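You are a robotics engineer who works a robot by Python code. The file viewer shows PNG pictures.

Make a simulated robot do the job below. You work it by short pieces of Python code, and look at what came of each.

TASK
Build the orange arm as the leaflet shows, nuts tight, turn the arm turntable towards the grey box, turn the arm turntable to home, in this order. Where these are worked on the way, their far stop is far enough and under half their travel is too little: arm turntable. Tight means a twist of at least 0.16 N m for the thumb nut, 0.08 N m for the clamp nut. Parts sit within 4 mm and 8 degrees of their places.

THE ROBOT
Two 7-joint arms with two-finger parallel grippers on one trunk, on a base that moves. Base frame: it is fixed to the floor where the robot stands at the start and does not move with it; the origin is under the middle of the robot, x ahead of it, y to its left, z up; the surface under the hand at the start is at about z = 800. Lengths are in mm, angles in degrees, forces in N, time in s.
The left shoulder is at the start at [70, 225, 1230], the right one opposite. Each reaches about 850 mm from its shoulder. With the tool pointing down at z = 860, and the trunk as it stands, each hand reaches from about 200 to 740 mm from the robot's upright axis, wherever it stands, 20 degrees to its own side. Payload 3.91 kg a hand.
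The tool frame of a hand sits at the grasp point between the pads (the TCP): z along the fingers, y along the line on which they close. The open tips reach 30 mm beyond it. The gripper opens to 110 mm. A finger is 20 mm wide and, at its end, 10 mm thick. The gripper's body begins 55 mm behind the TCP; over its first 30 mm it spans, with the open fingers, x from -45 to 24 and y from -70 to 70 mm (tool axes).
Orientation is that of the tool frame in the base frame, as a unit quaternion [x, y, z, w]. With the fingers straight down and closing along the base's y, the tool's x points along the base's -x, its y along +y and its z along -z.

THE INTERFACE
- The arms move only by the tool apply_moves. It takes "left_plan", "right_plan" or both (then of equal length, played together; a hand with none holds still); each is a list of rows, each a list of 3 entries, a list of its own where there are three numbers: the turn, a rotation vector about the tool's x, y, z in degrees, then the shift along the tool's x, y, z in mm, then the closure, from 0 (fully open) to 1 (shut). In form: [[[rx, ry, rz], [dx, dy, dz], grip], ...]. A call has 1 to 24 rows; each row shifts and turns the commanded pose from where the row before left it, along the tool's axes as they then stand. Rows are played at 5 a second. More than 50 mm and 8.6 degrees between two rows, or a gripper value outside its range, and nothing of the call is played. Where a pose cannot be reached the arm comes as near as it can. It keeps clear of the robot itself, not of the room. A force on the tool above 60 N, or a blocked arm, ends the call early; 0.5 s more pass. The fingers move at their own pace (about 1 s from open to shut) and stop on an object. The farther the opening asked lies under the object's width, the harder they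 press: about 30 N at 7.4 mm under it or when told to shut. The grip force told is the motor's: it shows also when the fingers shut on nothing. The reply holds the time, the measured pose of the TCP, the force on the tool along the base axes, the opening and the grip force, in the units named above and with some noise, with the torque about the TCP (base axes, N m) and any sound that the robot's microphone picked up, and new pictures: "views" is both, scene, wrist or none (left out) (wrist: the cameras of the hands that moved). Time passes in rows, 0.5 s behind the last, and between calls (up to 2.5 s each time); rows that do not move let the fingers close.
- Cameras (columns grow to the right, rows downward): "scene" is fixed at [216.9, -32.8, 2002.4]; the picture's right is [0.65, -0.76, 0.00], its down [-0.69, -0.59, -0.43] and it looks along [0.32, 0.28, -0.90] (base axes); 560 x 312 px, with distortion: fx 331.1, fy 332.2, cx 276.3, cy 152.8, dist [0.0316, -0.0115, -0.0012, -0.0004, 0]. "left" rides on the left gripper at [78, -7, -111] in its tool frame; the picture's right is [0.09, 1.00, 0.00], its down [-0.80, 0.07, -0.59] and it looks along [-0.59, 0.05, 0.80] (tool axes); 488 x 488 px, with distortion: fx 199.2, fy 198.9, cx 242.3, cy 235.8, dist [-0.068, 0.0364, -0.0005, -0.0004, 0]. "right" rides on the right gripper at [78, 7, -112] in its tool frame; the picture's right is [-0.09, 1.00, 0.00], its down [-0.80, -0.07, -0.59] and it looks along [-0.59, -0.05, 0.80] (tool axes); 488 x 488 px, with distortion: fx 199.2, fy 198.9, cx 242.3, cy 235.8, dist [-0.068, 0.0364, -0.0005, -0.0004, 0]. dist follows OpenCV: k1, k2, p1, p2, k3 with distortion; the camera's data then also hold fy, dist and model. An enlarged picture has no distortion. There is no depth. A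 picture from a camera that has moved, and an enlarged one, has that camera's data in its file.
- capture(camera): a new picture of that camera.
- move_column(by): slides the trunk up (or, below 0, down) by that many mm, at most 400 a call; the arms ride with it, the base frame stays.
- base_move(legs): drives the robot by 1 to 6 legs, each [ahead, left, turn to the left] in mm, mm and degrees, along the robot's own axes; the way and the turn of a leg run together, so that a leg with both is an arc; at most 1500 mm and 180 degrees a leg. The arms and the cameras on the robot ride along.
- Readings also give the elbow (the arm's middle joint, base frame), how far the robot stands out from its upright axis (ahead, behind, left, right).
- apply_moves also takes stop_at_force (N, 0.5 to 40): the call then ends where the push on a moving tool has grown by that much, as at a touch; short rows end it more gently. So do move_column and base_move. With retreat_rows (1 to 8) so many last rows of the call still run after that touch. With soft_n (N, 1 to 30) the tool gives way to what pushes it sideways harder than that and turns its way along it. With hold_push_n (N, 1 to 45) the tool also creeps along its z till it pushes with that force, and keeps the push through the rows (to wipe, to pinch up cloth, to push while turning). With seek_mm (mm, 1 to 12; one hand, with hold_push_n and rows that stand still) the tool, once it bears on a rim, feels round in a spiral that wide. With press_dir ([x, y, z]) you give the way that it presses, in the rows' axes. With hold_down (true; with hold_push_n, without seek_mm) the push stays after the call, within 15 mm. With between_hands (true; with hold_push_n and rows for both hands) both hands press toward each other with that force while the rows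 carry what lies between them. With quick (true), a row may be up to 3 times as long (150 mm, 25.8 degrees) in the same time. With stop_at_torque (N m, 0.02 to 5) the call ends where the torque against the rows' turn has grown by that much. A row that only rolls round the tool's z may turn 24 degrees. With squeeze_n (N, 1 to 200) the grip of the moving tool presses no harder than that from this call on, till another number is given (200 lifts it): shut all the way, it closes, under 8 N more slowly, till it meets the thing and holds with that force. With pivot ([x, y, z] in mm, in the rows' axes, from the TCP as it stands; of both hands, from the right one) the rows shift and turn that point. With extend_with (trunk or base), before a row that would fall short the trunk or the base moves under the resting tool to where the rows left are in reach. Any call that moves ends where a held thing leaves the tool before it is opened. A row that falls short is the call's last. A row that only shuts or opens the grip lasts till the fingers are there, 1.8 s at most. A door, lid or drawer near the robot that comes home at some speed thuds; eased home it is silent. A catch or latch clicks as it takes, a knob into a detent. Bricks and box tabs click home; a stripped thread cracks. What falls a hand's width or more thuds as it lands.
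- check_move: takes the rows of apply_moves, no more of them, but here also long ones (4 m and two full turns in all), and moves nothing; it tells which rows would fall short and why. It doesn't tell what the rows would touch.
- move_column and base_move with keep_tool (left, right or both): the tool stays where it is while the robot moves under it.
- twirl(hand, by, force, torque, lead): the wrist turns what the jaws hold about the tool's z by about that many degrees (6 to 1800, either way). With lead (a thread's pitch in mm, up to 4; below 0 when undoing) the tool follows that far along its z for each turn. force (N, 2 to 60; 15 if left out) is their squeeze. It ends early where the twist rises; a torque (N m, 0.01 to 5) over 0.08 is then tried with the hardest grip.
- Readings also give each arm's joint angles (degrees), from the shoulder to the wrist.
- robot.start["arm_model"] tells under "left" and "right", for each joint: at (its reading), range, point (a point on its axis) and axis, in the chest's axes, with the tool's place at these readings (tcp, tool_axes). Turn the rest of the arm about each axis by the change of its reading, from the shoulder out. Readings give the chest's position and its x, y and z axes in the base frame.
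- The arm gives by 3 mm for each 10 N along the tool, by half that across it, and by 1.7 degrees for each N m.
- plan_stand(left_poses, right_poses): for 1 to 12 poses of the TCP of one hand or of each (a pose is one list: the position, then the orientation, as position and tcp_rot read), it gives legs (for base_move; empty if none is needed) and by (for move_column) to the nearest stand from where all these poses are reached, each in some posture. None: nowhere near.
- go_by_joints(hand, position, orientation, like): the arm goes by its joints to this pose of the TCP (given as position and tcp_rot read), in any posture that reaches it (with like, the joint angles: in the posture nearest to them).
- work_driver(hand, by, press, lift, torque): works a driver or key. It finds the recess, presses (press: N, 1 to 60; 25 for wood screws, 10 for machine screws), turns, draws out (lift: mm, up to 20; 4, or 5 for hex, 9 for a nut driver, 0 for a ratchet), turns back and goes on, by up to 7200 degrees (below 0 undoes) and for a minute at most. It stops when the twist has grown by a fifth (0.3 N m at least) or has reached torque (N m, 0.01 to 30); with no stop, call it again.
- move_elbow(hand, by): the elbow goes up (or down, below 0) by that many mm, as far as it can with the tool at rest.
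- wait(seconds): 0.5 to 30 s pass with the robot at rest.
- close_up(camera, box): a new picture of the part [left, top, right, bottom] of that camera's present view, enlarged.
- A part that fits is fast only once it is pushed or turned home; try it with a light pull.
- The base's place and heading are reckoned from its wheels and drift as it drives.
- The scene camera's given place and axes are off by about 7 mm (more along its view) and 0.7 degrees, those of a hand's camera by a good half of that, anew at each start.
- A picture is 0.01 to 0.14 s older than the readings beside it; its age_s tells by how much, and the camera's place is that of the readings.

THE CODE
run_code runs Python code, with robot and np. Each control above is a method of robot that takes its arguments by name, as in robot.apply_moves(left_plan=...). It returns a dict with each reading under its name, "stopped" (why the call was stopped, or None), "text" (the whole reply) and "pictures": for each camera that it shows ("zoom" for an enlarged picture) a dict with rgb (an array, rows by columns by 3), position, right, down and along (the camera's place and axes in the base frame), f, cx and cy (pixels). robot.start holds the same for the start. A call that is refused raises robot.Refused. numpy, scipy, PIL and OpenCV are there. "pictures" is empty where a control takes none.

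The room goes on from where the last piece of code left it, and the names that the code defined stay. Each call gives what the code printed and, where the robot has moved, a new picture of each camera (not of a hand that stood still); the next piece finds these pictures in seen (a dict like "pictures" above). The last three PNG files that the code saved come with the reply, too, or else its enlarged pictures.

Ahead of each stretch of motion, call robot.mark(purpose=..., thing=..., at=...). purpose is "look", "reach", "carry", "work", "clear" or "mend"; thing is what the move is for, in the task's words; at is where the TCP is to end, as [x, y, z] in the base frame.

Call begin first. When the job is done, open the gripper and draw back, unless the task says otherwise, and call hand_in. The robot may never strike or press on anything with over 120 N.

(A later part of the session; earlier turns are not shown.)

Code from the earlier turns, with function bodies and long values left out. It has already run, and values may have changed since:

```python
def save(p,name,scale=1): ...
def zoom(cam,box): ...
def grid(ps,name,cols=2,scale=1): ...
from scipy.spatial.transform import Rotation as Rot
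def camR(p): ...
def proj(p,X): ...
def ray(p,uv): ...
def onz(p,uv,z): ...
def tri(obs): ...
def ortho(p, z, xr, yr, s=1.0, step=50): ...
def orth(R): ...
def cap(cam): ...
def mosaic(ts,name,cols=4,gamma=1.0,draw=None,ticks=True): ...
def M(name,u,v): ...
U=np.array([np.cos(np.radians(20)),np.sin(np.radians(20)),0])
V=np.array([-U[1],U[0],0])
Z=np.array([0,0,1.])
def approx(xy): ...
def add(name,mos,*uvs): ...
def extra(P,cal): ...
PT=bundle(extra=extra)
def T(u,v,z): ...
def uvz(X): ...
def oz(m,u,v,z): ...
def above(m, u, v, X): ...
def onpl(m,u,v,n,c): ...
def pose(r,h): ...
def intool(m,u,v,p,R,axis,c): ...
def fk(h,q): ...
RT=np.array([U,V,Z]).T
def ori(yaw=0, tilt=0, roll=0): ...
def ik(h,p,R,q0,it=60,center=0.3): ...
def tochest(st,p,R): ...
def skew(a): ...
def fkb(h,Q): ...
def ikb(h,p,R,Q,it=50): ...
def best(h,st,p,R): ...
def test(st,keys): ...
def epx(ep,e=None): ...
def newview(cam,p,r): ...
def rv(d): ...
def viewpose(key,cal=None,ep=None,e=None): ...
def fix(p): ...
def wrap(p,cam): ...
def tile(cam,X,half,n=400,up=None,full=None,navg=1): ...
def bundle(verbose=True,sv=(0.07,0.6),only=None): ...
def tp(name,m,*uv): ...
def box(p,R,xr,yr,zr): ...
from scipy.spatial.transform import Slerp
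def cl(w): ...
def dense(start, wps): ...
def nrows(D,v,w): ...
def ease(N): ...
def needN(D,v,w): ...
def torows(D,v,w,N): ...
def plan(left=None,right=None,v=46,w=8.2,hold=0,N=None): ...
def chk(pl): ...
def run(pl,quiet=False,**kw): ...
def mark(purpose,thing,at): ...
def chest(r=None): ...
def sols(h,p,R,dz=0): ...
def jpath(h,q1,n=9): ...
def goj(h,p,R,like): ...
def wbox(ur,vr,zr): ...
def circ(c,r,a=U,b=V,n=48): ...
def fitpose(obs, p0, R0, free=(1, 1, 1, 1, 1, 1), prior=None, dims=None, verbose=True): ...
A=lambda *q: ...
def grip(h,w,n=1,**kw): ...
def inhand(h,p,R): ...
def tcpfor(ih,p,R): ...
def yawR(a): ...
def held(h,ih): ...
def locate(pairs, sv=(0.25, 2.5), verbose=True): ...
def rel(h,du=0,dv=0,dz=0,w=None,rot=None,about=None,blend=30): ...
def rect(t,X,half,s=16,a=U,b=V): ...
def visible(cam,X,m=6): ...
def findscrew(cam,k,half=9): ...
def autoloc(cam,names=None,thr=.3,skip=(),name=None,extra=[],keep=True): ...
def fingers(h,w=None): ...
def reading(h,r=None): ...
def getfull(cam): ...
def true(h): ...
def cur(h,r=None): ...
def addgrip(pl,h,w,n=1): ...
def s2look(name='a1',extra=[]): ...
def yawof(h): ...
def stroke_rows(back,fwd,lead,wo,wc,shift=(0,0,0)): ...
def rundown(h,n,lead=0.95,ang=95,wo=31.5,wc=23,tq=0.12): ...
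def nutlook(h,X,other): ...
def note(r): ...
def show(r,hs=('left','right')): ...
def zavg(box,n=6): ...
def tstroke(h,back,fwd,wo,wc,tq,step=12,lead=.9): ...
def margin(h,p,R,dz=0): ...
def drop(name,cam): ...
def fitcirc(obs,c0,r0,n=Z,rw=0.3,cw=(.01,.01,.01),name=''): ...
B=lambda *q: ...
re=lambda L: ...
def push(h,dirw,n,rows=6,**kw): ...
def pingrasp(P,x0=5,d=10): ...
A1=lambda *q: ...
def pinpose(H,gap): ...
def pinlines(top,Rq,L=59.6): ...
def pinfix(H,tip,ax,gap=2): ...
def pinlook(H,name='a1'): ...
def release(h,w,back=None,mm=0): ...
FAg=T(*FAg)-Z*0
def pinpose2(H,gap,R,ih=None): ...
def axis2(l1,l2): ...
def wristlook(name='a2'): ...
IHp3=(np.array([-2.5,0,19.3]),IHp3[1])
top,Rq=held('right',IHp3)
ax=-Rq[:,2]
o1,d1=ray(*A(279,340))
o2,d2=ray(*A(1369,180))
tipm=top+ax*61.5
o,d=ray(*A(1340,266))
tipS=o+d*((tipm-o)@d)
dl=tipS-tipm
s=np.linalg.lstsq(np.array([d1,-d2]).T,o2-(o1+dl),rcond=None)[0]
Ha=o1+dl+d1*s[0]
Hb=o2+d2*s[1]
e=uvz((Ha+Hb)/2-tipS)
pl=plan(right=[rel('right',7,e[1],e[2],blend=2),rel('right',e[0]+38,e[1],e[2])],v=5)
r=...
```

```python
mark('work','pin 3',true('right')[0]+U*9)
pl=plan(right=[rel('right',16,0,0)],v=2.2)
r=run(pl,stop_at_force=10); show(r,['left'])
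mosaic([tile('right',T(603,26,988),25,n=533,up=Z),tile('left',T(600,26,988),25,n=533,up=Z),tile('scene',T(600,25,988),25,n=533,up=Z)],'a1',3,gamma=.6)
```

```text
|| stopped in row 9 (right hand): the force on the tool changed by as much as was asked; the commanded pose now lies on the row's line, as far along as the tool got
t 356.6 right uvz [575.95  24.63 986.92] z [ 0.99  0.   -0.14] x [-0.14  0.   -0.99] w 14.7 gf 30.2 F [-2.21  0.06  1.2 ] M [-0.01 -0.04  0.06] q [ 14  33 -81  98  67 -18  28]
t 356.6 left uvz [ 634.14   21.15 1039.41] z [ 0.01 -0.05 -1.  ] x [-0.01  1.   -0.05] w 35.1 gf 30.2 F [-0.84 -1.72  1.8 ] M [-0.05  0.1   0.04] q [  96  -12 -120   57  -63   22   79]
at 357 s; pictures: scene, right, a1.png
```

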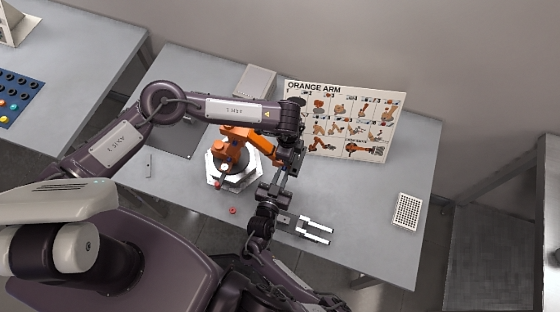

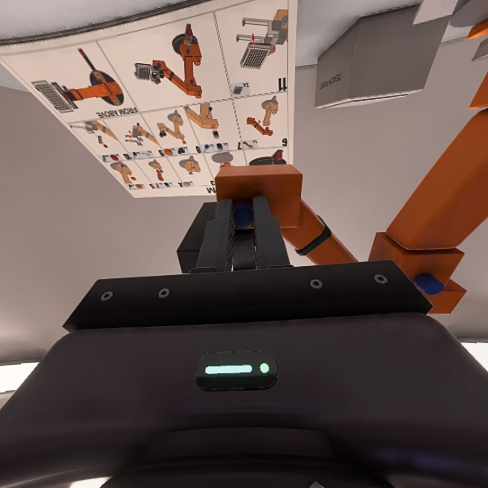

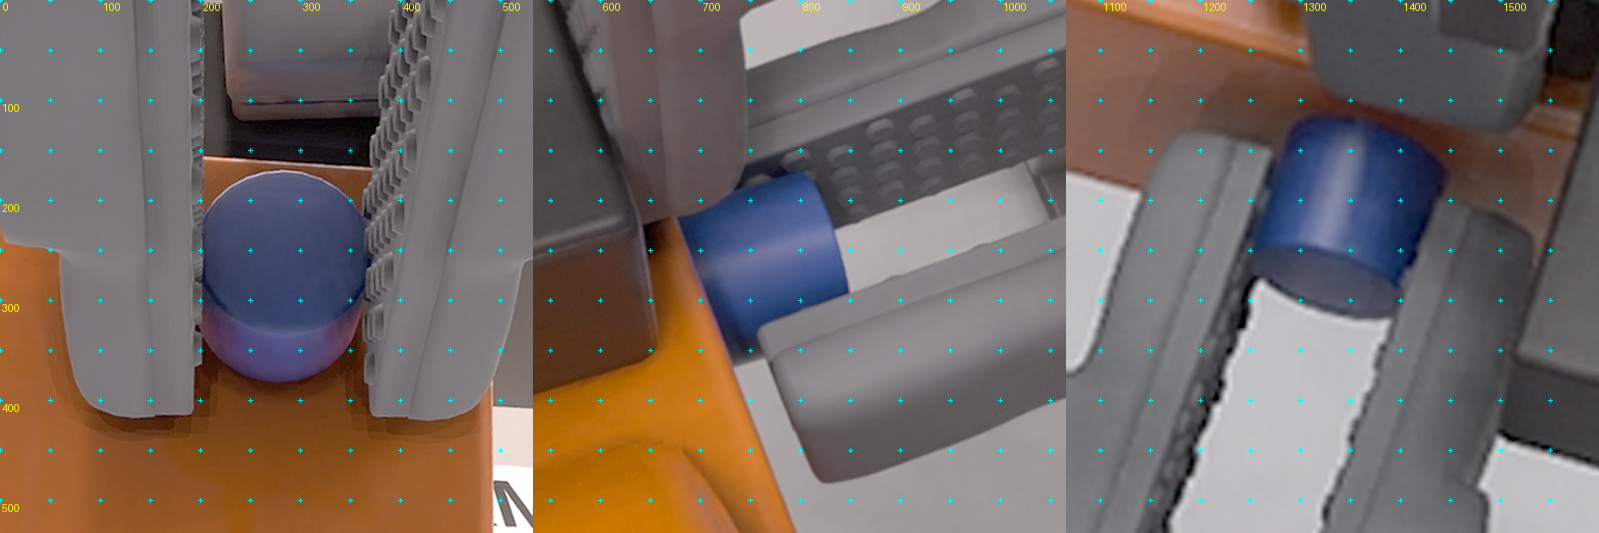

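```python
mosaic([tile('scene',T(483,-135,835),85,n=800,up=U,navg=2),tile('scene',PT['bar'],65,n=800,up=U,navg=2)],'a1',2,gamma=.8)
for nm,qs in dict(far=[(1030,82),(1371,125),(1373,241),(1027,202)],near=[(1019,519),(1385,540),(1387,675),(1016,661)]).items():
    print(nm,[uvz(oz('f1',*q,853)).round(1) for q in qs])
```

```text
far [array([511.8, -70.8, 853. ]), array([ 511.1, -106.1,  853. ]), array([ 498.5, -105.9,  853. ]), array([499.1, -70.8, 853. ])]
near [array([467.9, -70.9, 853. ]), array([ 467.9, -106.3,  853. ]), array([ 454.9, -106.2,  853. ]), array([454.9, -71. , 853. ])]
at 357 s; pictures: a1.png
```

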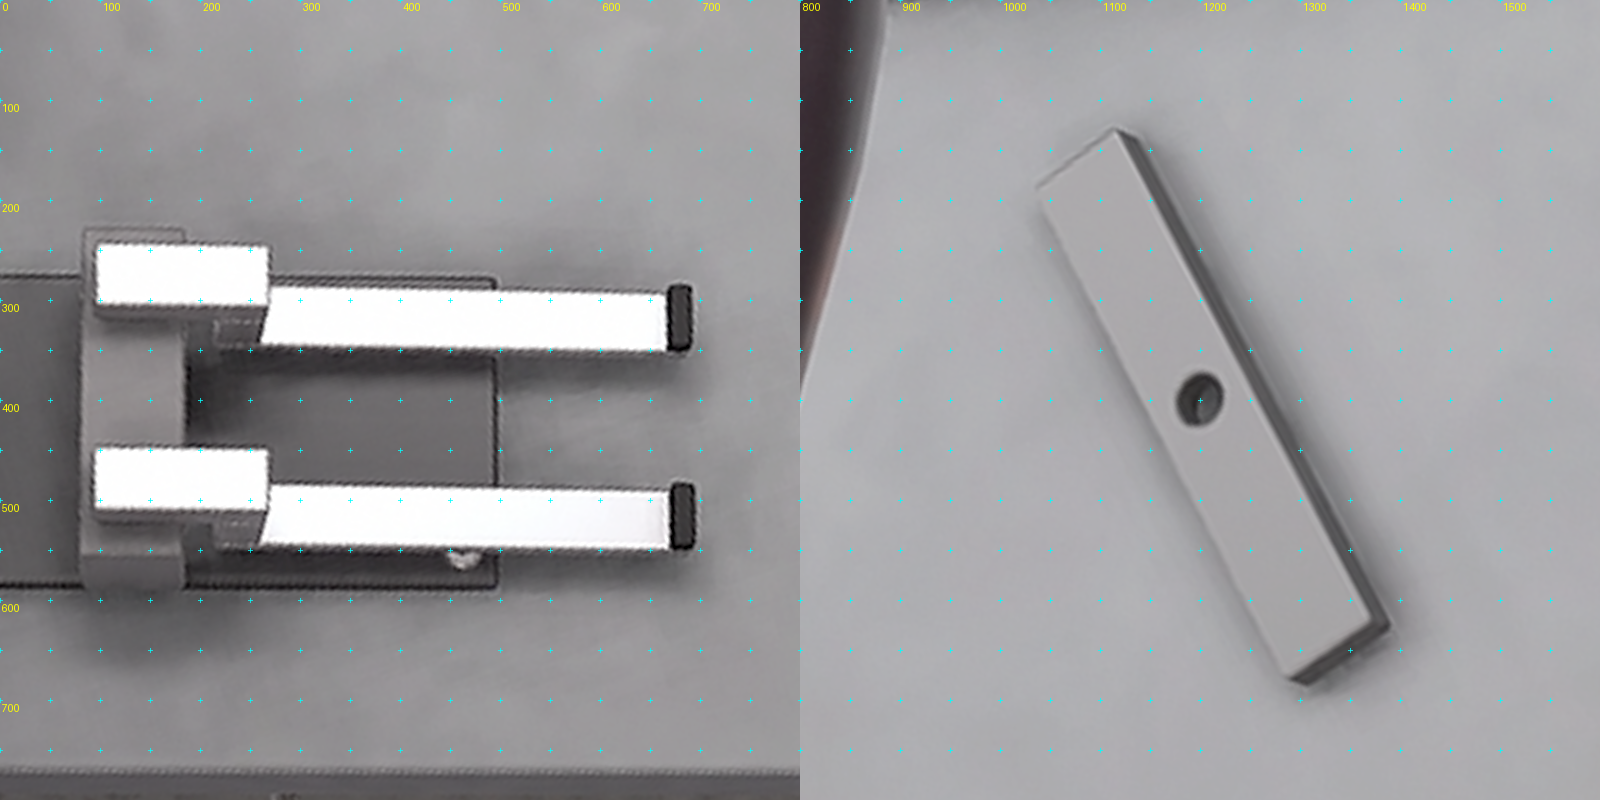

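```python
def tx(name,*obs):
    X,e=tri(list(obs)); print('%-22s'%name,uvz(X),e); return X
F=lambda *q:M('f1',*q)
tx('far top +u+v',F(1030,82),A(96,244)); tx('far top -u-v',F(1373,241),A(269,305)); tx('near top +u+v',F(1019,519),A(95,447)); tx('near top -u-v',F(1387,675),A(269,509))
tx('far blade/upright',F(1278,333),A(260,343)); tx('near blade/upright',F(1280,715),A(258,543))
tx('far hook top',F(581,355),A(680,315)); tx('near hook top',F(590,518),A(683,513))
tx('stand -u+v',F(958,752),A(83,553)); tx('stand -u-v',F(1177,760),A(184,553))
print('blk underside',uvz(above('f1',1337,278,oz('f1',1373,241,853))), 'blade bottom', uvz(onpl('f1',1185,341,U,498.6)),'upright back',uvz(onpl('f1',1252,270,U,498.6)))
bc=[oz('a1',*q,809.5) for q in [(1035,190),(1113,129),(1371,621),(1288,677),(1200,399)]]
for q in bc: print(uvz(q))
d=(bc[0]+bc[1]-bc[2]-bc[3]); yb=np.degrees(np.arctan2(d@V,d@U)); print(yb)
print('bar bottom',uvz(above('a1',1390,629,bc[2])))
for yaw in (0,180):
  for tilt in (0,10,-10):
    print(yaw,tilt,'pick',margin('left',bc[4]+Z*22,ori(yaw+yb,tilt)),'| place',margin('left',T(632,-10,1072),ori(yaw,tilt)),'| wait',margin('left',T(600,110,1150),ori(yaw,tilt)))
for tilt in (0,10,20):
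    print('fork',tilt,margin('right',T(505,-95,874),ori(90,tilt)),margin('right',T(461,-95,874),ori(90,tilt)),margin('right',T(672,-25,1062),ori(90,tilt)),margin('right',T(592,-25,1100),ori(90,tilt)))
```

```text
far top +u+v           [511.65 -70.7  853.35] [0.08, 0.08]
far top -u-v           [ 499.69 -107.07  849.87] [0.06, 0.06]
near top +u+v          [468.04 -70.97 852.47] [0.01, 0.01]
near top -u-v          [ 455.48 -107.31  849.9 ] [0.12, 0.12]
far blade/upright      [ 498.67 -105.31  821.71] [0.08, 0.08]
near blade/upright     [ 454.89 -105.22  820.79] [0.17, 0.17]
far hook top           [ 505.66 -196.08  820.82] [0.07, 0.07]
near hook top          [ 461.63 -196.15  821.2 ] [0.15, 0.15]
stand -u+v             [448.54 -68.2  837.19] [0.23, 0.23]
stand -u-v             [448.25 -89.46 838.73] [0.3, 0.3]
blk underside [ 498.46 -105.93  841.65] blade bottom [498.6  -95.5  816.65] upright back [498.6  -96.56 841.55]
[546.96 585.65 809.5 ]
[555.5  570.89 809.5 ]
[468.26 523.4  809.5 ]
[460.57 538.46 809.5 ]
[508.09 554.56 809.5 ]
28.60208779330484
bar bottom [468.26 523.4  802.83]
0 0 pick  38 [ 46  69 -90  84 -46 -10 134] | place   1 [  92  -22 -108   36  -79   16  155] | wait   5 [ 133   -5 -142   94  -31   40 -165]
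0 10 pick  44 [ 17  71 -60  91 -40 -25 127] | place   7 [  91  -15 -103   52  -77    0  164] | wait   9 [ 135   -4 -138  100  -36   27 -163]
0 -10 pick  34 [  63   63 -112   76  -49    6  138] | place none | wait   6 [ 111    4 -115   77  -74   35  166]
180 0 pick  41 [  57   69 -105   85  -43   -7  -42] | place   1 [  92  -22 -110   37  -79   17  -24] | wait  22 [ 119    5 -121   89  -62   29   -2]
180 10 pick  35 [  63   63 -112   76  -49    6  -42] | place none | wait  21 [ 117    2 -125   80  -63   42   -7]
180 -10 pick  49 [ 46  73 -95  92 -35 -20 -45] | place   8 [  92  -15 -104   53  -76    1  -16] | wait  24 [ 123    5 -123   97  -57   19    6]
fork 0  30 [  74   43 -116   94  -54  -14   44]  30 [  72   48 -115  102  -54  -20   45]  18 [ 106   15 -129   74  -60   24   54]  18 [ 112   28 -123   98  -66   16   63]
fork 10  35 [  71   49 -112   94  -48   -7   36]  35 [  64   56 -106  101  -49  -13   34]  25 [ 102   24 -122   75  -58   24   49]  24 [ 110   36 -121  100  -60   18   59]
fork 20  39 [  64   54 -103   91  -45    2   28]  40 [  63   59 -107  100  -42   -2   29]  28 [  98   30 -116   75  -56   27   45]  26 [ 104   44 -114   99  -58   20   53]
at 357 s; pictures: none, as the robot has not moved
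```

```python
print(uvz(FAg) if np.ndim(FAg)==1 else FAg)
mosaic([tile('scene',T(640,570,850),190,n=900,up=Z,navg=2)],'a1',1,gamma=.8)
```

```text
[626.48 636.   966.79]
at 357 s; pictures: a1.png
```

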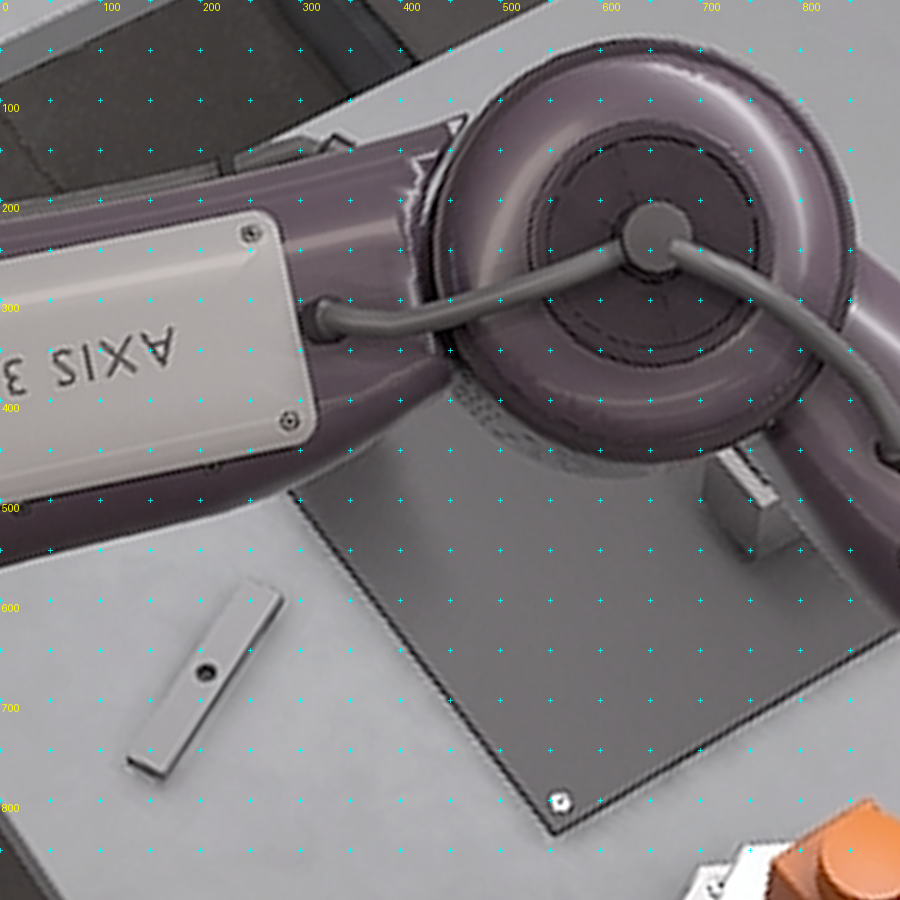

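```python
mark('clear','black hand part and pin 3',true('right')[0]-U*50)
r=run({'left_plan':[[[0,0,0],[0,0,0],cl(48)]],'right_plan':[[[0,0,0],[0,0,0],cl(24)]]})
Rbar=ori(180+yb,-10); Gbar=bc[4]*1; Gbar[2]=804.2; Gbar=Gbar-Rbar@[0,0,30]
Rf=ori(90,10); GF1=T(505.2,-93,851.2-9)-Rf@[0,0,30]
pl_,Rl_=true('left'); pr_,Rr_=true('right')
midr=Slerp([0,1],Rot.from_matrix([Rr_,Rf]))(.55).as_matrix()
Lw=[(pl_+Z*85-V*8,Rl_,48,40),(T(590,150,1235),ori(-105,0),44,90),(T(525,440,1090),ori(-135,-6),40,100),(Gbar+Z*90,Rbar,36,40),(Gbar+Z*22,Rbar,36,0)]
Rw=[(pr_-U*55,Rr_,24,25),(T(490,-45,965),midr,26,40),(GF1+Z*45-U*3,Rf,26,15),(GF1+Z*20,Rf,26,0)]
pl=plan(left=Lw,right=Rw); r=chk(pl)
if 'would fall short' not in r['text']:
    mark('reach','far fork and clamp bar',GF1)
    r=run(pl)
    autoloc('right',thr=.6,name='a3'); autoloc('left',thr=.6)
    mosaic([tile('scene',T(632,0,1025),75,n=700,up=U,navg=2)],'a2',1,gamma=.6)
    mosaic([tile('right',T(505,-120,840),70,n=700,up=V),tile('left',bc[4],60,n=700,up=-U)],'a1',2,gamma=.8,draw=box(T(505.2,-88.5,852),RT,(-6.4,6.4),(-17.7,17.7),(0,.01))+bc+fingers('right')+fingers('left'))
```

```text
t 358.2 left uvz [ 633.86   20.08 1040.51] z [ 0.01 -0.05 -1.  ] x [-0.01  1.   -0.05] w 48.1 gf 0.0 F [-0.21 -0.75  1.  ] M [ 0.01 -0.01 -0.03] q [  96  -12 -120   57  -63   22   79]
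t 358.2 right uvz [576.39  24.69 986.62] z [ 0.99  0.01 -0.14] x [-0.14  0.   -0.99] w 23.4 gf 0.1 F [-0.19 -0.25  0.57] M [-0.01  0.01  0.02] q [ 14  33 -81  98  67 -18  28]
20 rows: every row is in reach
t 363.4 left uvz [506.61 553.71 852.55] z [ 0.16  0.08 -0.98] x [0.86 0.47 0.17] w 36.1 gf 0.1 F [-0.31  0.32  1.1 ] M [-0.01  0.04 -0.05] q [  71   74 -123   98  -32  -19  -38]
t 363.4 right uvz [505.47 -97.92 892.45] z [-0.    0.17 -0.98] x [-0.01 -0.98 -0.17] w 25.1 gf 0.0 F [-0.06  0.13  0.  ] M [0.   0.   0.01] q [ 50  53 -80  95 -63 -16  28]
  rs2 score 0.75 [0.34 0.12]
at 363 s; pictures: scene, right, left, a2.png, a1.png
```

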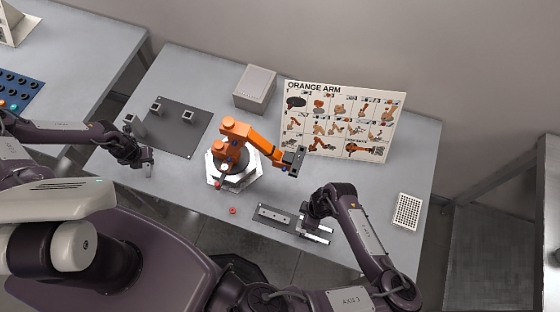

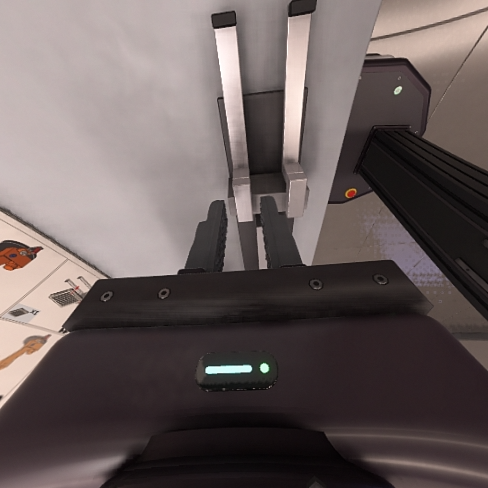

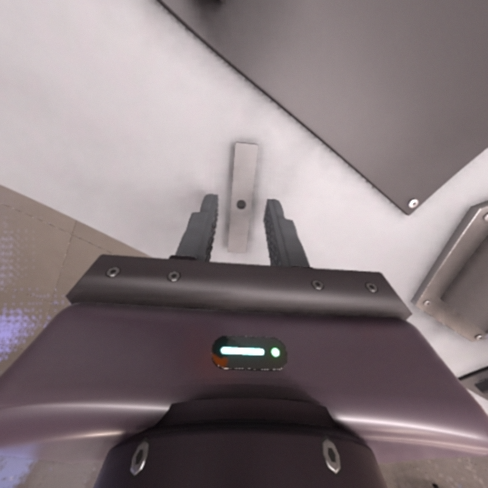

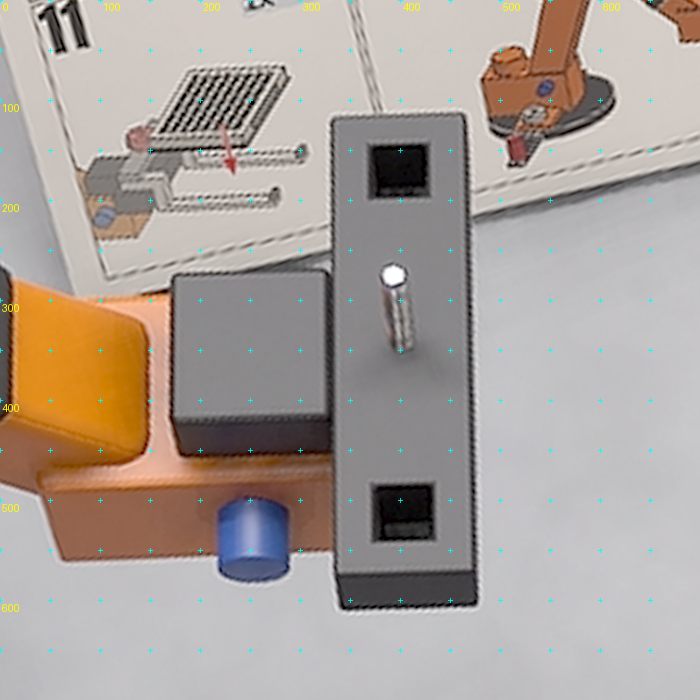

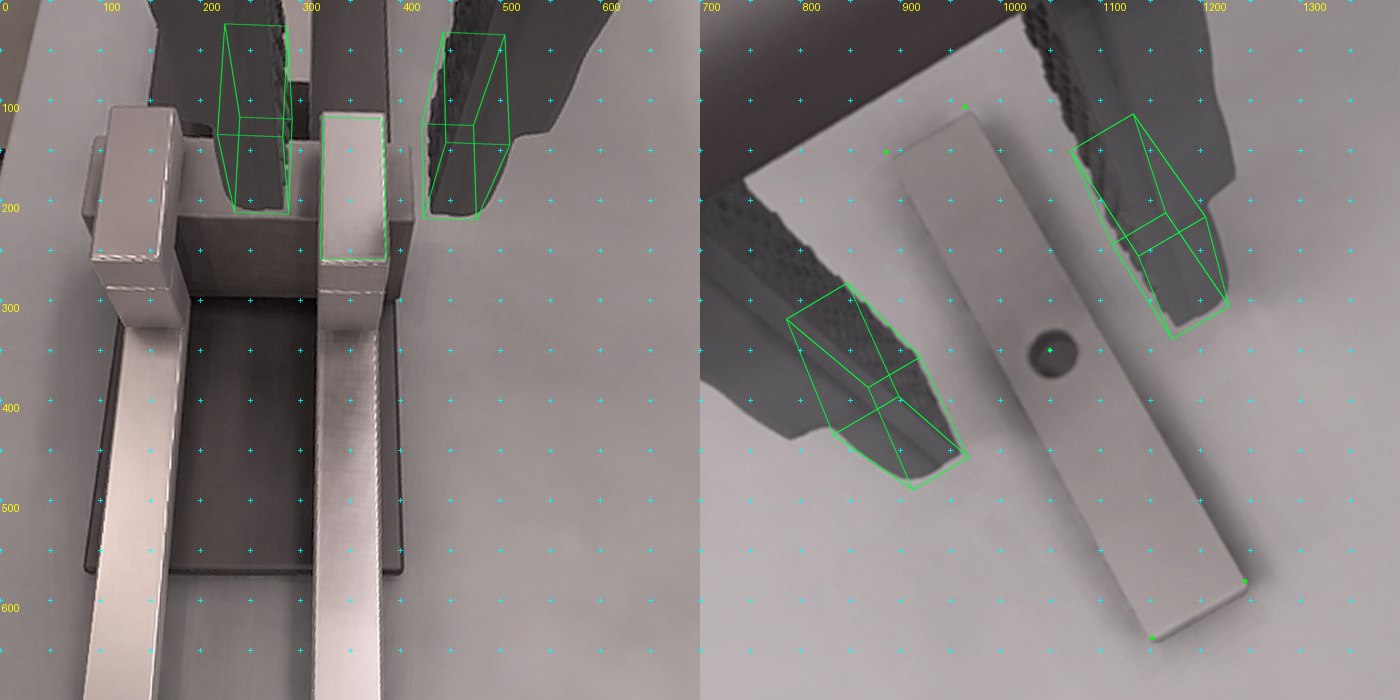

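```python
BB={k:oz('a2',*q,1026) for k,q in dict(hf=(400,170),hn=(403,512),stud=(400,345),c1=(331,117),c2=(465,113),c3=(476,570),c4=(337,571)).items()}
for k in BB: print(k,uvz(BB[k]))
pl=plan(left=[(Gbar+T(.5,0,10),Rbar,34,5),(Gbar+T(.5,0,0),Rbar,30,0)],right=[(GF1,Rf,23,0)],v=8)
r=run(pl,stop_at_force=6,quiet=True)
if not r['stopped']:
    r=run({'left_plan':[[[0,0,0],[0,0,0],1]],'right_plan':[[[0,0,0],[0,0,0],1]]})
else: show(r)
mosaic([tile('right',T(505,-135,835),85,n=800,up=V),tile('left',bc[4],60,n=800,up=-U)],'a1',2,gamma=.8,draw=bc)
mosaic([tile('scene',T(505,-135,835),85,n=800,up=U,navg=2)],'a2',1,gamma=.8)
```

```text
hf [ 673.71  -11.13 1026.  ]
hn [ 593.56  -11.44 1026.  ]
stud [ 632.11  -10.96 1026.  ]
c1 [ 687.35    3.96 1026.  ]
c2 [ 686.81  -25.42 1026.  ]
c3 [ 579.82  -26.73 1026.  ]
c4 [ 580.78    2.54 1026.  ]
t 365.8 left uvz [503.21 551.96 834.55] z [ 0.15  0.09 -0.98] x [0.87 0.47 0.17] w 17.2 gf 30.1 F [ 0.05 -0.1   0.05] M [-0.01  0.03  0.01] q [  68   71 -124   95  -30  -19  -37]
t 365.8 right uvz [505.66 -98.85 871.45] z [ 0.01  0.17 -0.98] x [ 0.   -0.98 -0.17] w 12.7 gf 30.3 F [ 0.13 -0.16 -0.13] M [-0.02 -0.   -0.01] q [ 48  52 -80  92 -60 -16  25]
at 366 s; pictures: scene, right, left, a1.png, a2.png
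```

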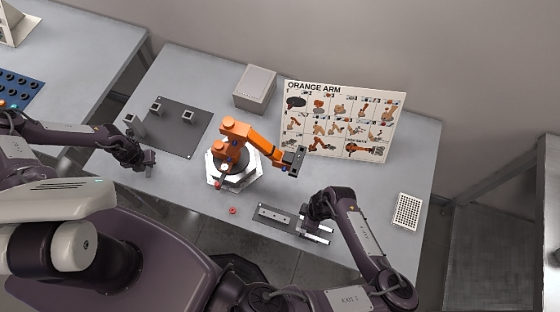

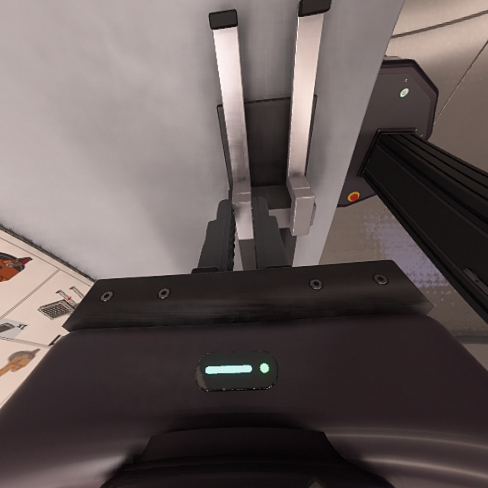

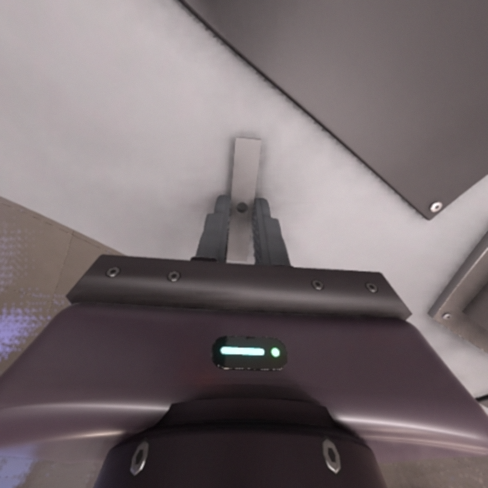

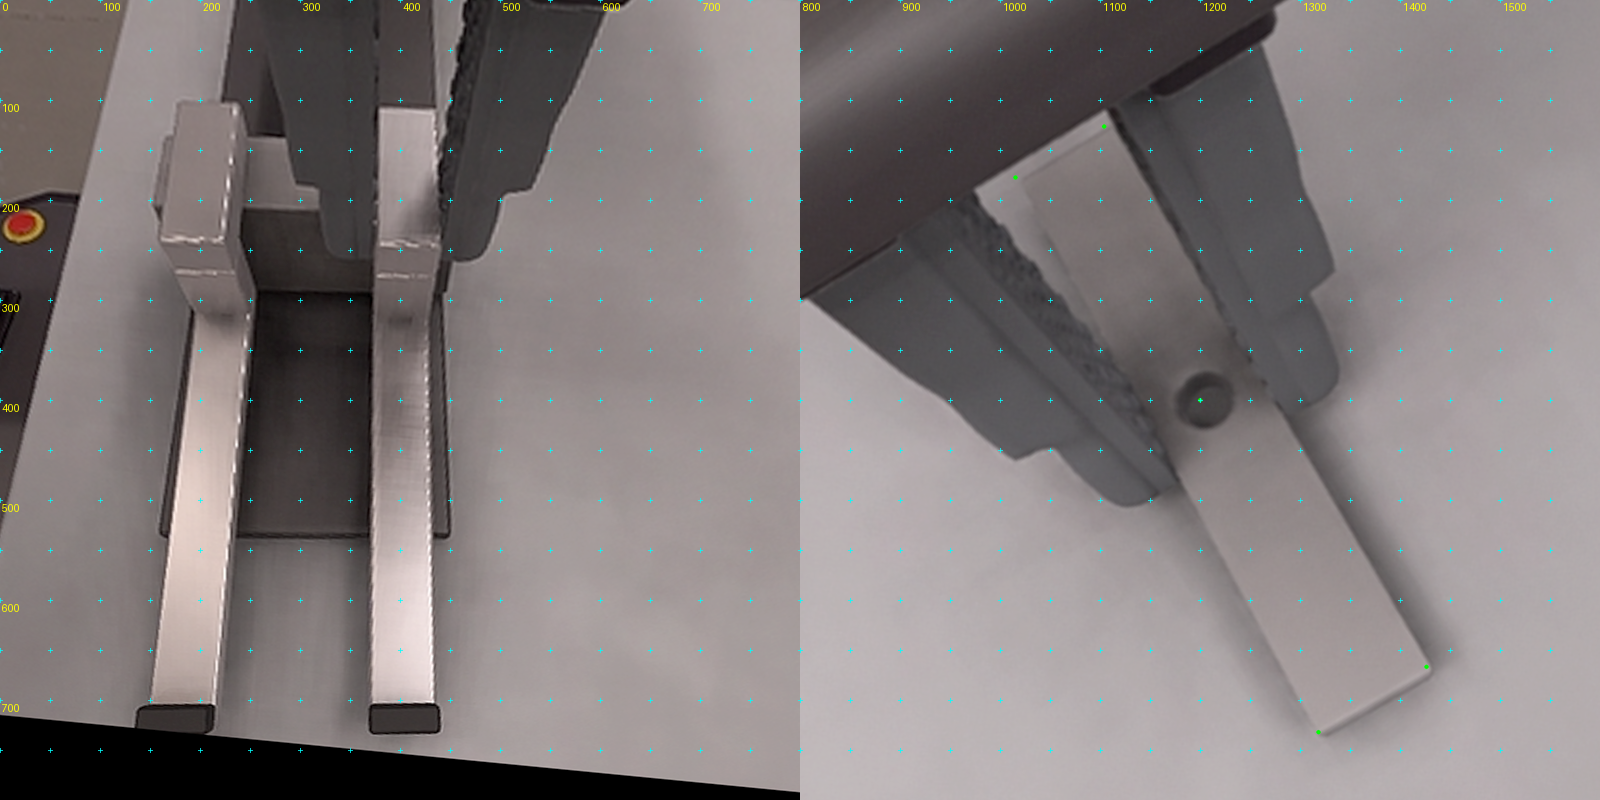

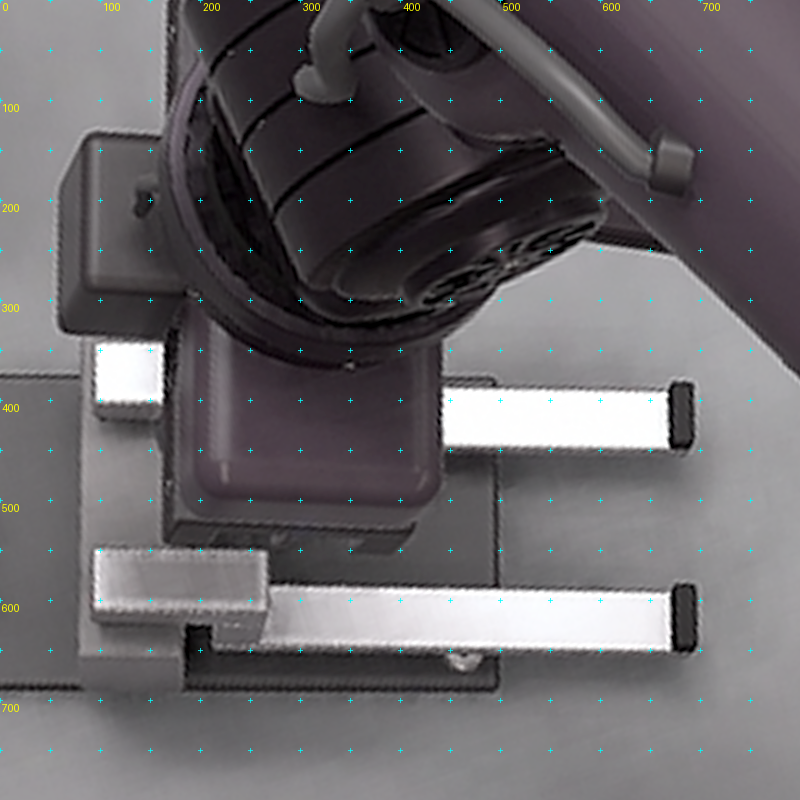

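```python
tx('hook top',A(405,719),B(682,415)); tx('blade at hook -u',A(371,703),B(667,448)); tx('blk +v -u',A(379,107),B(95,403))
tx('near blade at hook -u',A(151,703),B(668,651)); tx('near blade at upright -u',A(192,316),B(258,648));tx('near blk +v-u',A(177,101),B(94,609));tx('near blk -v-u',A(160,238),B(267,609))
for nm,q in dict(a=(379,107),b=(435,109),c=(377,243),d=(441,246),e=(376,274),f=(374,320),g=(371,703)).items(): print(nm,uvz(onpl('a1',*q,U,499 if nm in 'acefg' else 511.8)))
hb=oz('a1',1204,400,809.3); e1=(oz('a1',1431,671,809.3)+oz('a1',1322,736,809.3))/2; d=e1-hb; yb2=np.degrees(np.arctan2(d@V,d@U)); print(uvz(hb),yb2,np.linalg.norm(d))
IHb=inhand('left',hb,rv(Z*yb2)@RT); print(IHb[0])
```

```text
hook top               [ 506.96 -196.73  816.18] [0.13, 0.13]
blade at hook -u       [ 500.13 -193.7   813.88] [0.26, 0.26]
blk +v -u              [499.29 -70.79 852.99] [0.29, 0.29]
near blade at hook -u  [ 455.39 -193.55  813.38] [0.39, 0.39]
near blade at upright -u [ 454.12 -105.6   818.44] [0.4, 0.4]
near blk +v-u          [454.7  -71.33 853.4 ] [0.14, 0.14]
near blk -v-u          [ 455.45 -107.1   851.34] [0.08, 0.08]
a [ 499.   -360.9  1119.16]
b [511.8  -75.19 857.16]
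c [ 499.   -285.42 1088.27]
d [ 511.8  -114.11  860.47]
e [ 499.   -318.38 1148.57]
f [499.   399.17 -36.59]
g [ 499.   -191.2  1031.42]
[508.15 555.21 809.3 ] 28.437314904023488 49.64653466383483
[ 1.4  -0.38 25.89]
at 366 s; pictures: none, as the robot has not moved
```

```python
RF_=rv(U*3.6)@RT
IHk=inhand('right',T(505.4,-78.2,852.7),RF_); print(IHk[0])
def forklines(p,R,L=19):
    return box(p,R,(-6.4,6.4),(-28.3,7.3),(-11.5,0))+box(p,R,(-5.5,5.5),(-5.5,5.5),(-11.5-L,-11.5))+box(p,R,(-6.4,6.4),(-116,-18.3),(-36,-31.5))
pf,Rff=tcpfor(IHk,BB['hf']+Z*42,RT); print(uvz(pf))
pr_,Rr_=true('right'); pl_,Rl_=true('left')
Rw=[(pr_+Z*45-V*2,rv(-U*2)@Rr_,None,20),(T(560,-120,1040),Rff,None,80),(pf+Z*30-V*35,Rff,None,30),(pf+Z*6,Rff,None,6),(pf,Rff,None,0)]
Rwl=ori(180,-15); pwl=T(530,145,1130)
Lw=[(pl_+Z*70,Rl_,None,50),(T(515,400,1080),ori(190,-12),None,100),(pwl,Rwl,None,0)]
pl=plan(left=Lw,right=Rw,N=16); r=chk(pl)
if 'would fall short' not in r['text']:
    mark('carry','far fork',pf-Z*30)
    r=run(pl)
    autoloc('right',thr=.6); autoloc('left',thr=.6,name='a3')
    pk,Rk=held('right',IHk); print(uvz(pk),Rot.from_matrix(RT.T@Rk).as_euler('ZYX',degrees=True))
    dr=forklines(pk,Rk)+box(BB['hf'],RT,(-6.5,6.5),(-6.5,6.5),(0,.01))+box(BB['hn'],RT,(-6.5,6.5),(-6.5,6.5),(0,.01))
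    mosaic([tile('right',BB['hf']-U*30+Z*10,70,n=700,up=V),tile('left',BB['hf']-U*20+Z*15,70,n=700,up=Z)],'a1',2,gamma=.6,draw=dr)
    mosaic([tile('scene',BB['hf']-U*30+Z*10,80,n=700,up=Z)],'a2',1,gamma=.6,draw=dr)
```

```text
[-17.12   0.36  22.02]
[ 673.98  -30.56 1088.01]
16 rows: every row is in reach
t 370.2 left uvz [ 530.07  143.87 1127.41] z [ 0.26  0.   -0.96] x [ 0.96 -0.    0.26] w 17.2 gf 30.0 F [ 0.38  0.18 -1.  ] M [-0.03 -0.01 -0.01] q [ 114   14 -111  116  -71   -1   15]
t 370.2 right uvz [ 672.65  -31.15 1087.32] z [ 0.01  0.11 -0.99] x [-0.   -0.99 -0.11] w 12.7 gf 30.5 F [ 0.16  0.15 -0.5 ] M [-0.01  0.03  0.01] q [ 100   26 -113   75  -69   18   46]
  h1 score 0.76 [-0.19 -0.35] 
  h2 score 0.01 [6.43 6.33] no
  h3 score 0.11 [-6.47  5.14] no
  h6 score 0.21 [ 6.09 -4.87] no
  rs1 score 0.02 [ 5.54 -7.1 ] no
  h1 score 0.88 [ 0.58 -0.75] 
  h2 score 0.90 [-0.06 -0.8 ] 
  h3 score 0.00 [5.28 4.51] no
  h4 score 0.00 [7.34 8.66] no
  h5 score 0.03 [-0.52 -7.34] no
  h6 score 0.74 [ 0.56 -1.43] 
  rs1 score 0.81 [ 0.41 -0.37] 
  rs2 score 0.71 [ 0.53 -2.28] 
view shift uvz [-0.19  0.04  1.99] rot [0.09 0.01 0.08] res [0.14 0.07 0.11 0.01 0.04]
[ 672.41  -11.7  1067.33] [-0.13  0.05  0.06]
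at 370 s; pictures: scene, right, left, a3.png, a1.png, a2.png
```

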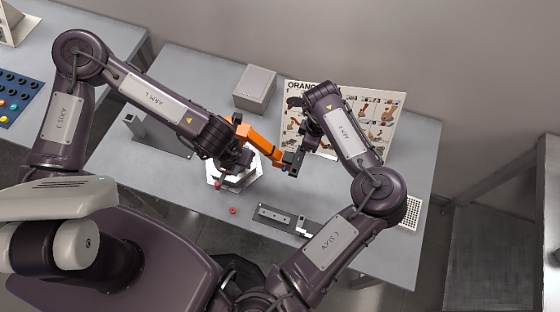

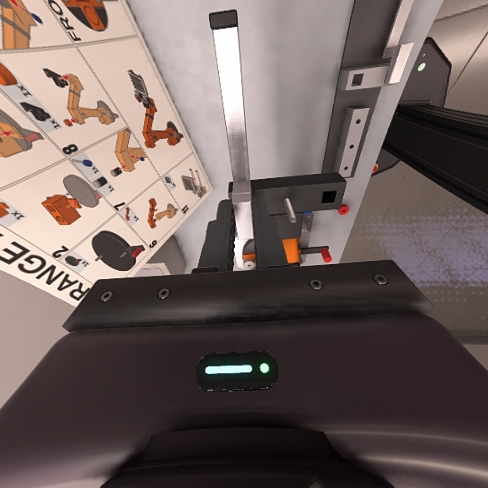

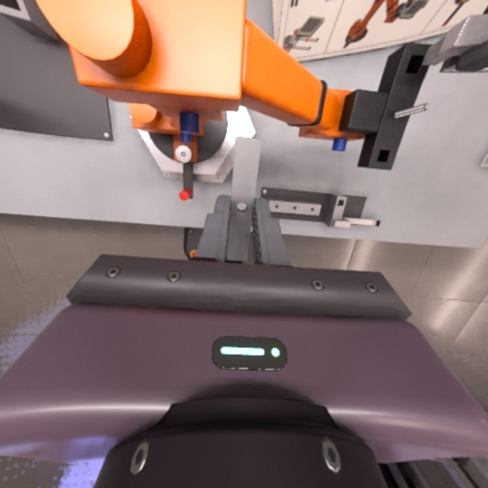

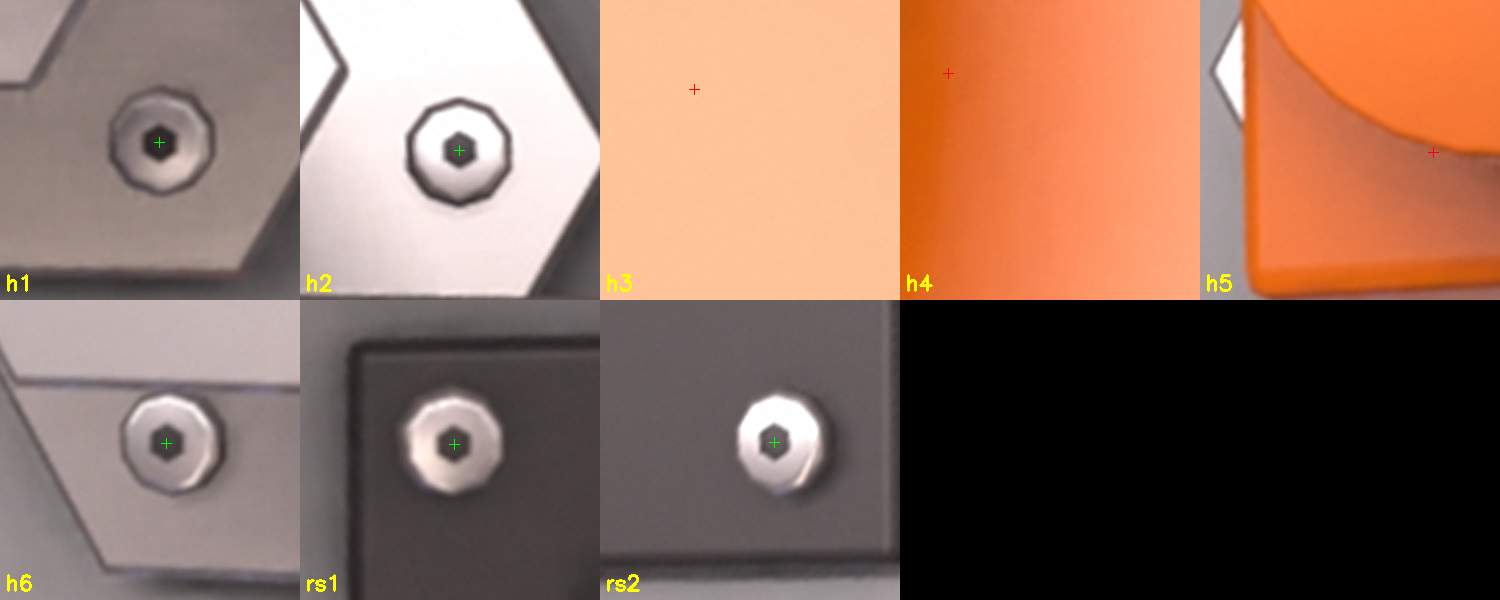

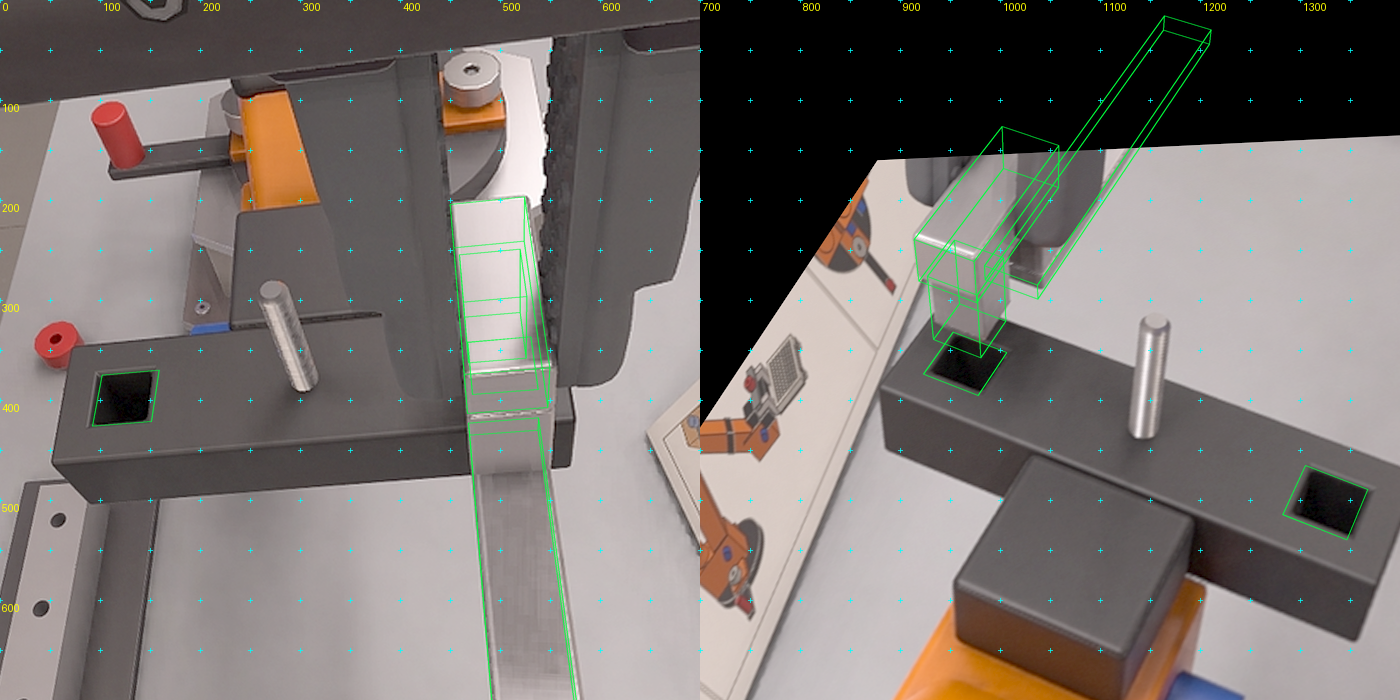

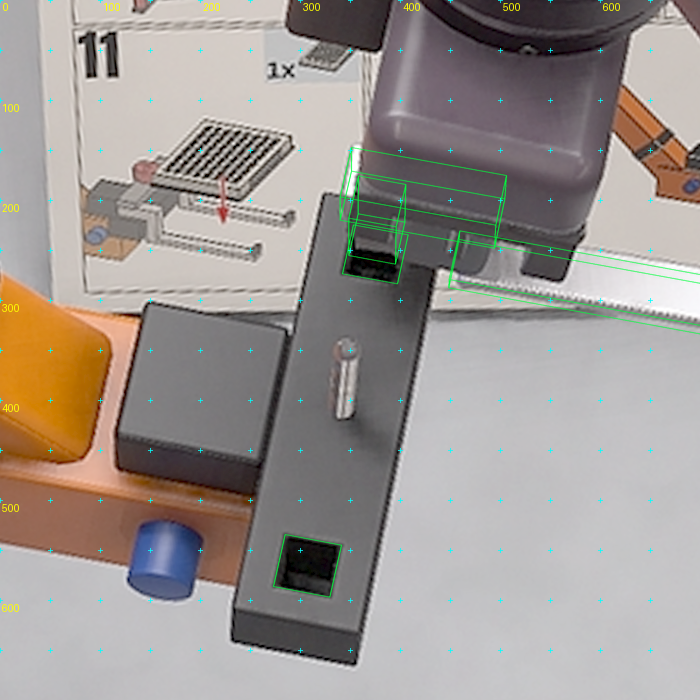

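```python
mosaic([tile('left',BB['hf']+Z*14,24,n=700,up=Z,navg=2),tile('scene',BB['hf']+Z*14,24,n=700,up=Z,navg=3)],'a1',2,gamma=.6)
```

```text
at 370 s; pictures: a1.png
```

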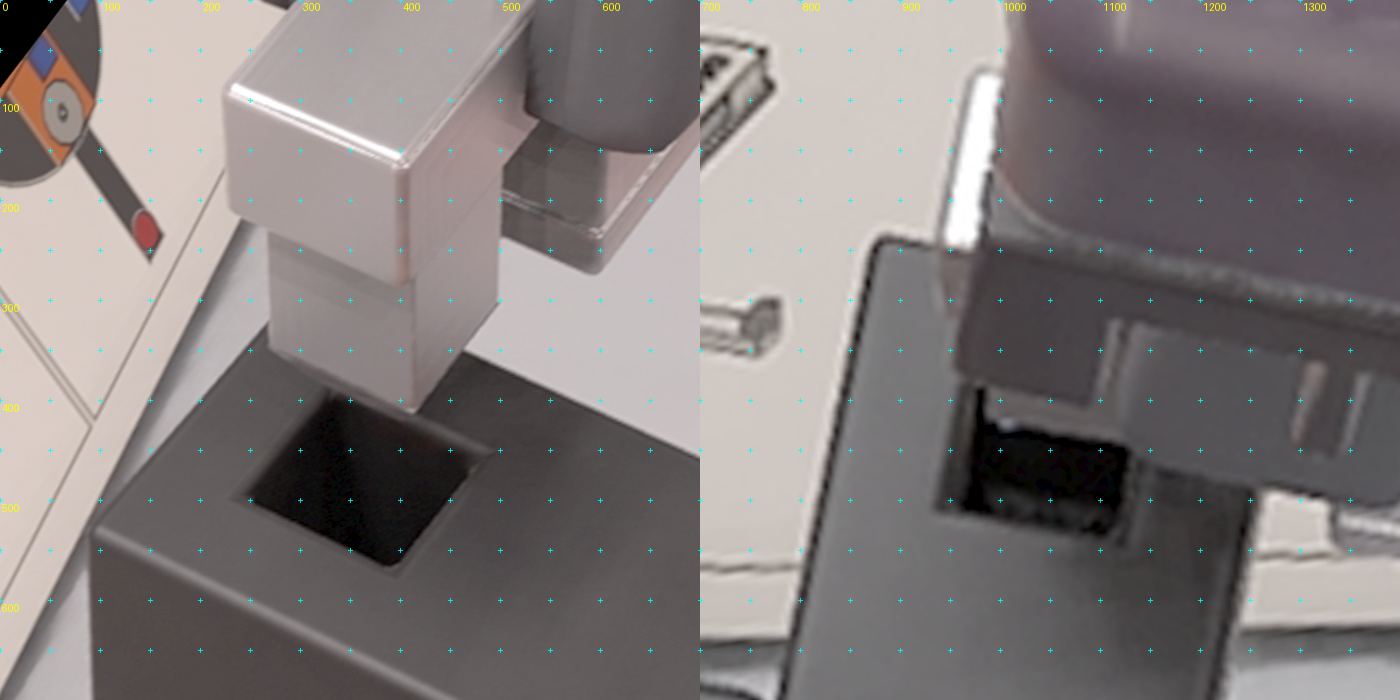

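```python
h1=tp('hole -u+v','a1',(400,578),(934,509)); h2=tp('hole -u-v','a1',(494,453),(1128,547))
zh=(h1[2]+h2[2])/2
hc=[oz('a1',*q,zh) for q in [(400,578),(229,499),(494,453),(330,383)]]; print([uvz(q) for q in hc],uvz(np.mean(hc,0)))
t1=tp('tenon -u+v','a1',(414,411),(987,422)); b1=tp('blk top -u+v','a1',(403,165),(943,250))
tc=[oz('a1',*q,t1[2]) for q in [(414,411),(269,349),(499,302)]]; print([uvz(q) for q in tc],uvz((tc[1]+tc[2])/2))
print('blk under',uvz(above('a1',410,284,b1)))
```

```text
hole -u+v              [ 665.78   -4.41 1027.69] [0.39, 0.39]
hole -u-v              [ 666.04  -18.06 1026.85] [0.17, 0.17]
[array([ 665.54,   -4.54, 1027.27]), array([ 679.44,   -4.25, 1027.27]), array([ 665.69,  -17.68, 1027.27]), array([ 679.07,  -17.14, 1027.27])] [ 672.43  -10.9  1027.27]
tenon -u+v             [ 666.83   -8.05 1040.98] [0.14, 0.14]
blk top -u+v           [ 666.15   -5.34 1067.55] [0.09, 0.09]
[array([ 666.67,   -8.  , 1040.98]), array([ 677.97,   -7.56, 1040.98]), array([ 666.77,  -19.52, 1040.98])] [ 672.37  -13.54 1040.98]
blk under [ 666.15   -5.34 1056.59]
at 370 s; pictures: none, as the robot has not moved
```

```python
pl=plan(right=[rel('right',0,2.5,-4,blend=3),rel('right',0,2.5,-34)],v=4)
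r=run(pl,stop_at_force=5)
mosaic([tile('left',BB['hf']+Z*6,30,n=600,up=Z),tile('right',BB['hf']-U*20,50,n=600,up=V)],'a1',2,gamma=.6)
```

```text
|| stopped in row 11 (right hand): the force on the tool changed by as much as was asked; the commanded pose now lies on the row's line, as far along as the tool got
t 372.8 right uvz [ 673.1   -28.13 1061.52] z [ 0.    0.11 -0.99] x [ 0.   -0.99 -0.11] w 12.7 gf 29.8 F [-0.67 -0.08  2.  ] M [0.1  0.01 0.06] q [  97   25 -114   74  -67   16   45]
at 373 s; pictures: scene, right, a1.png
```

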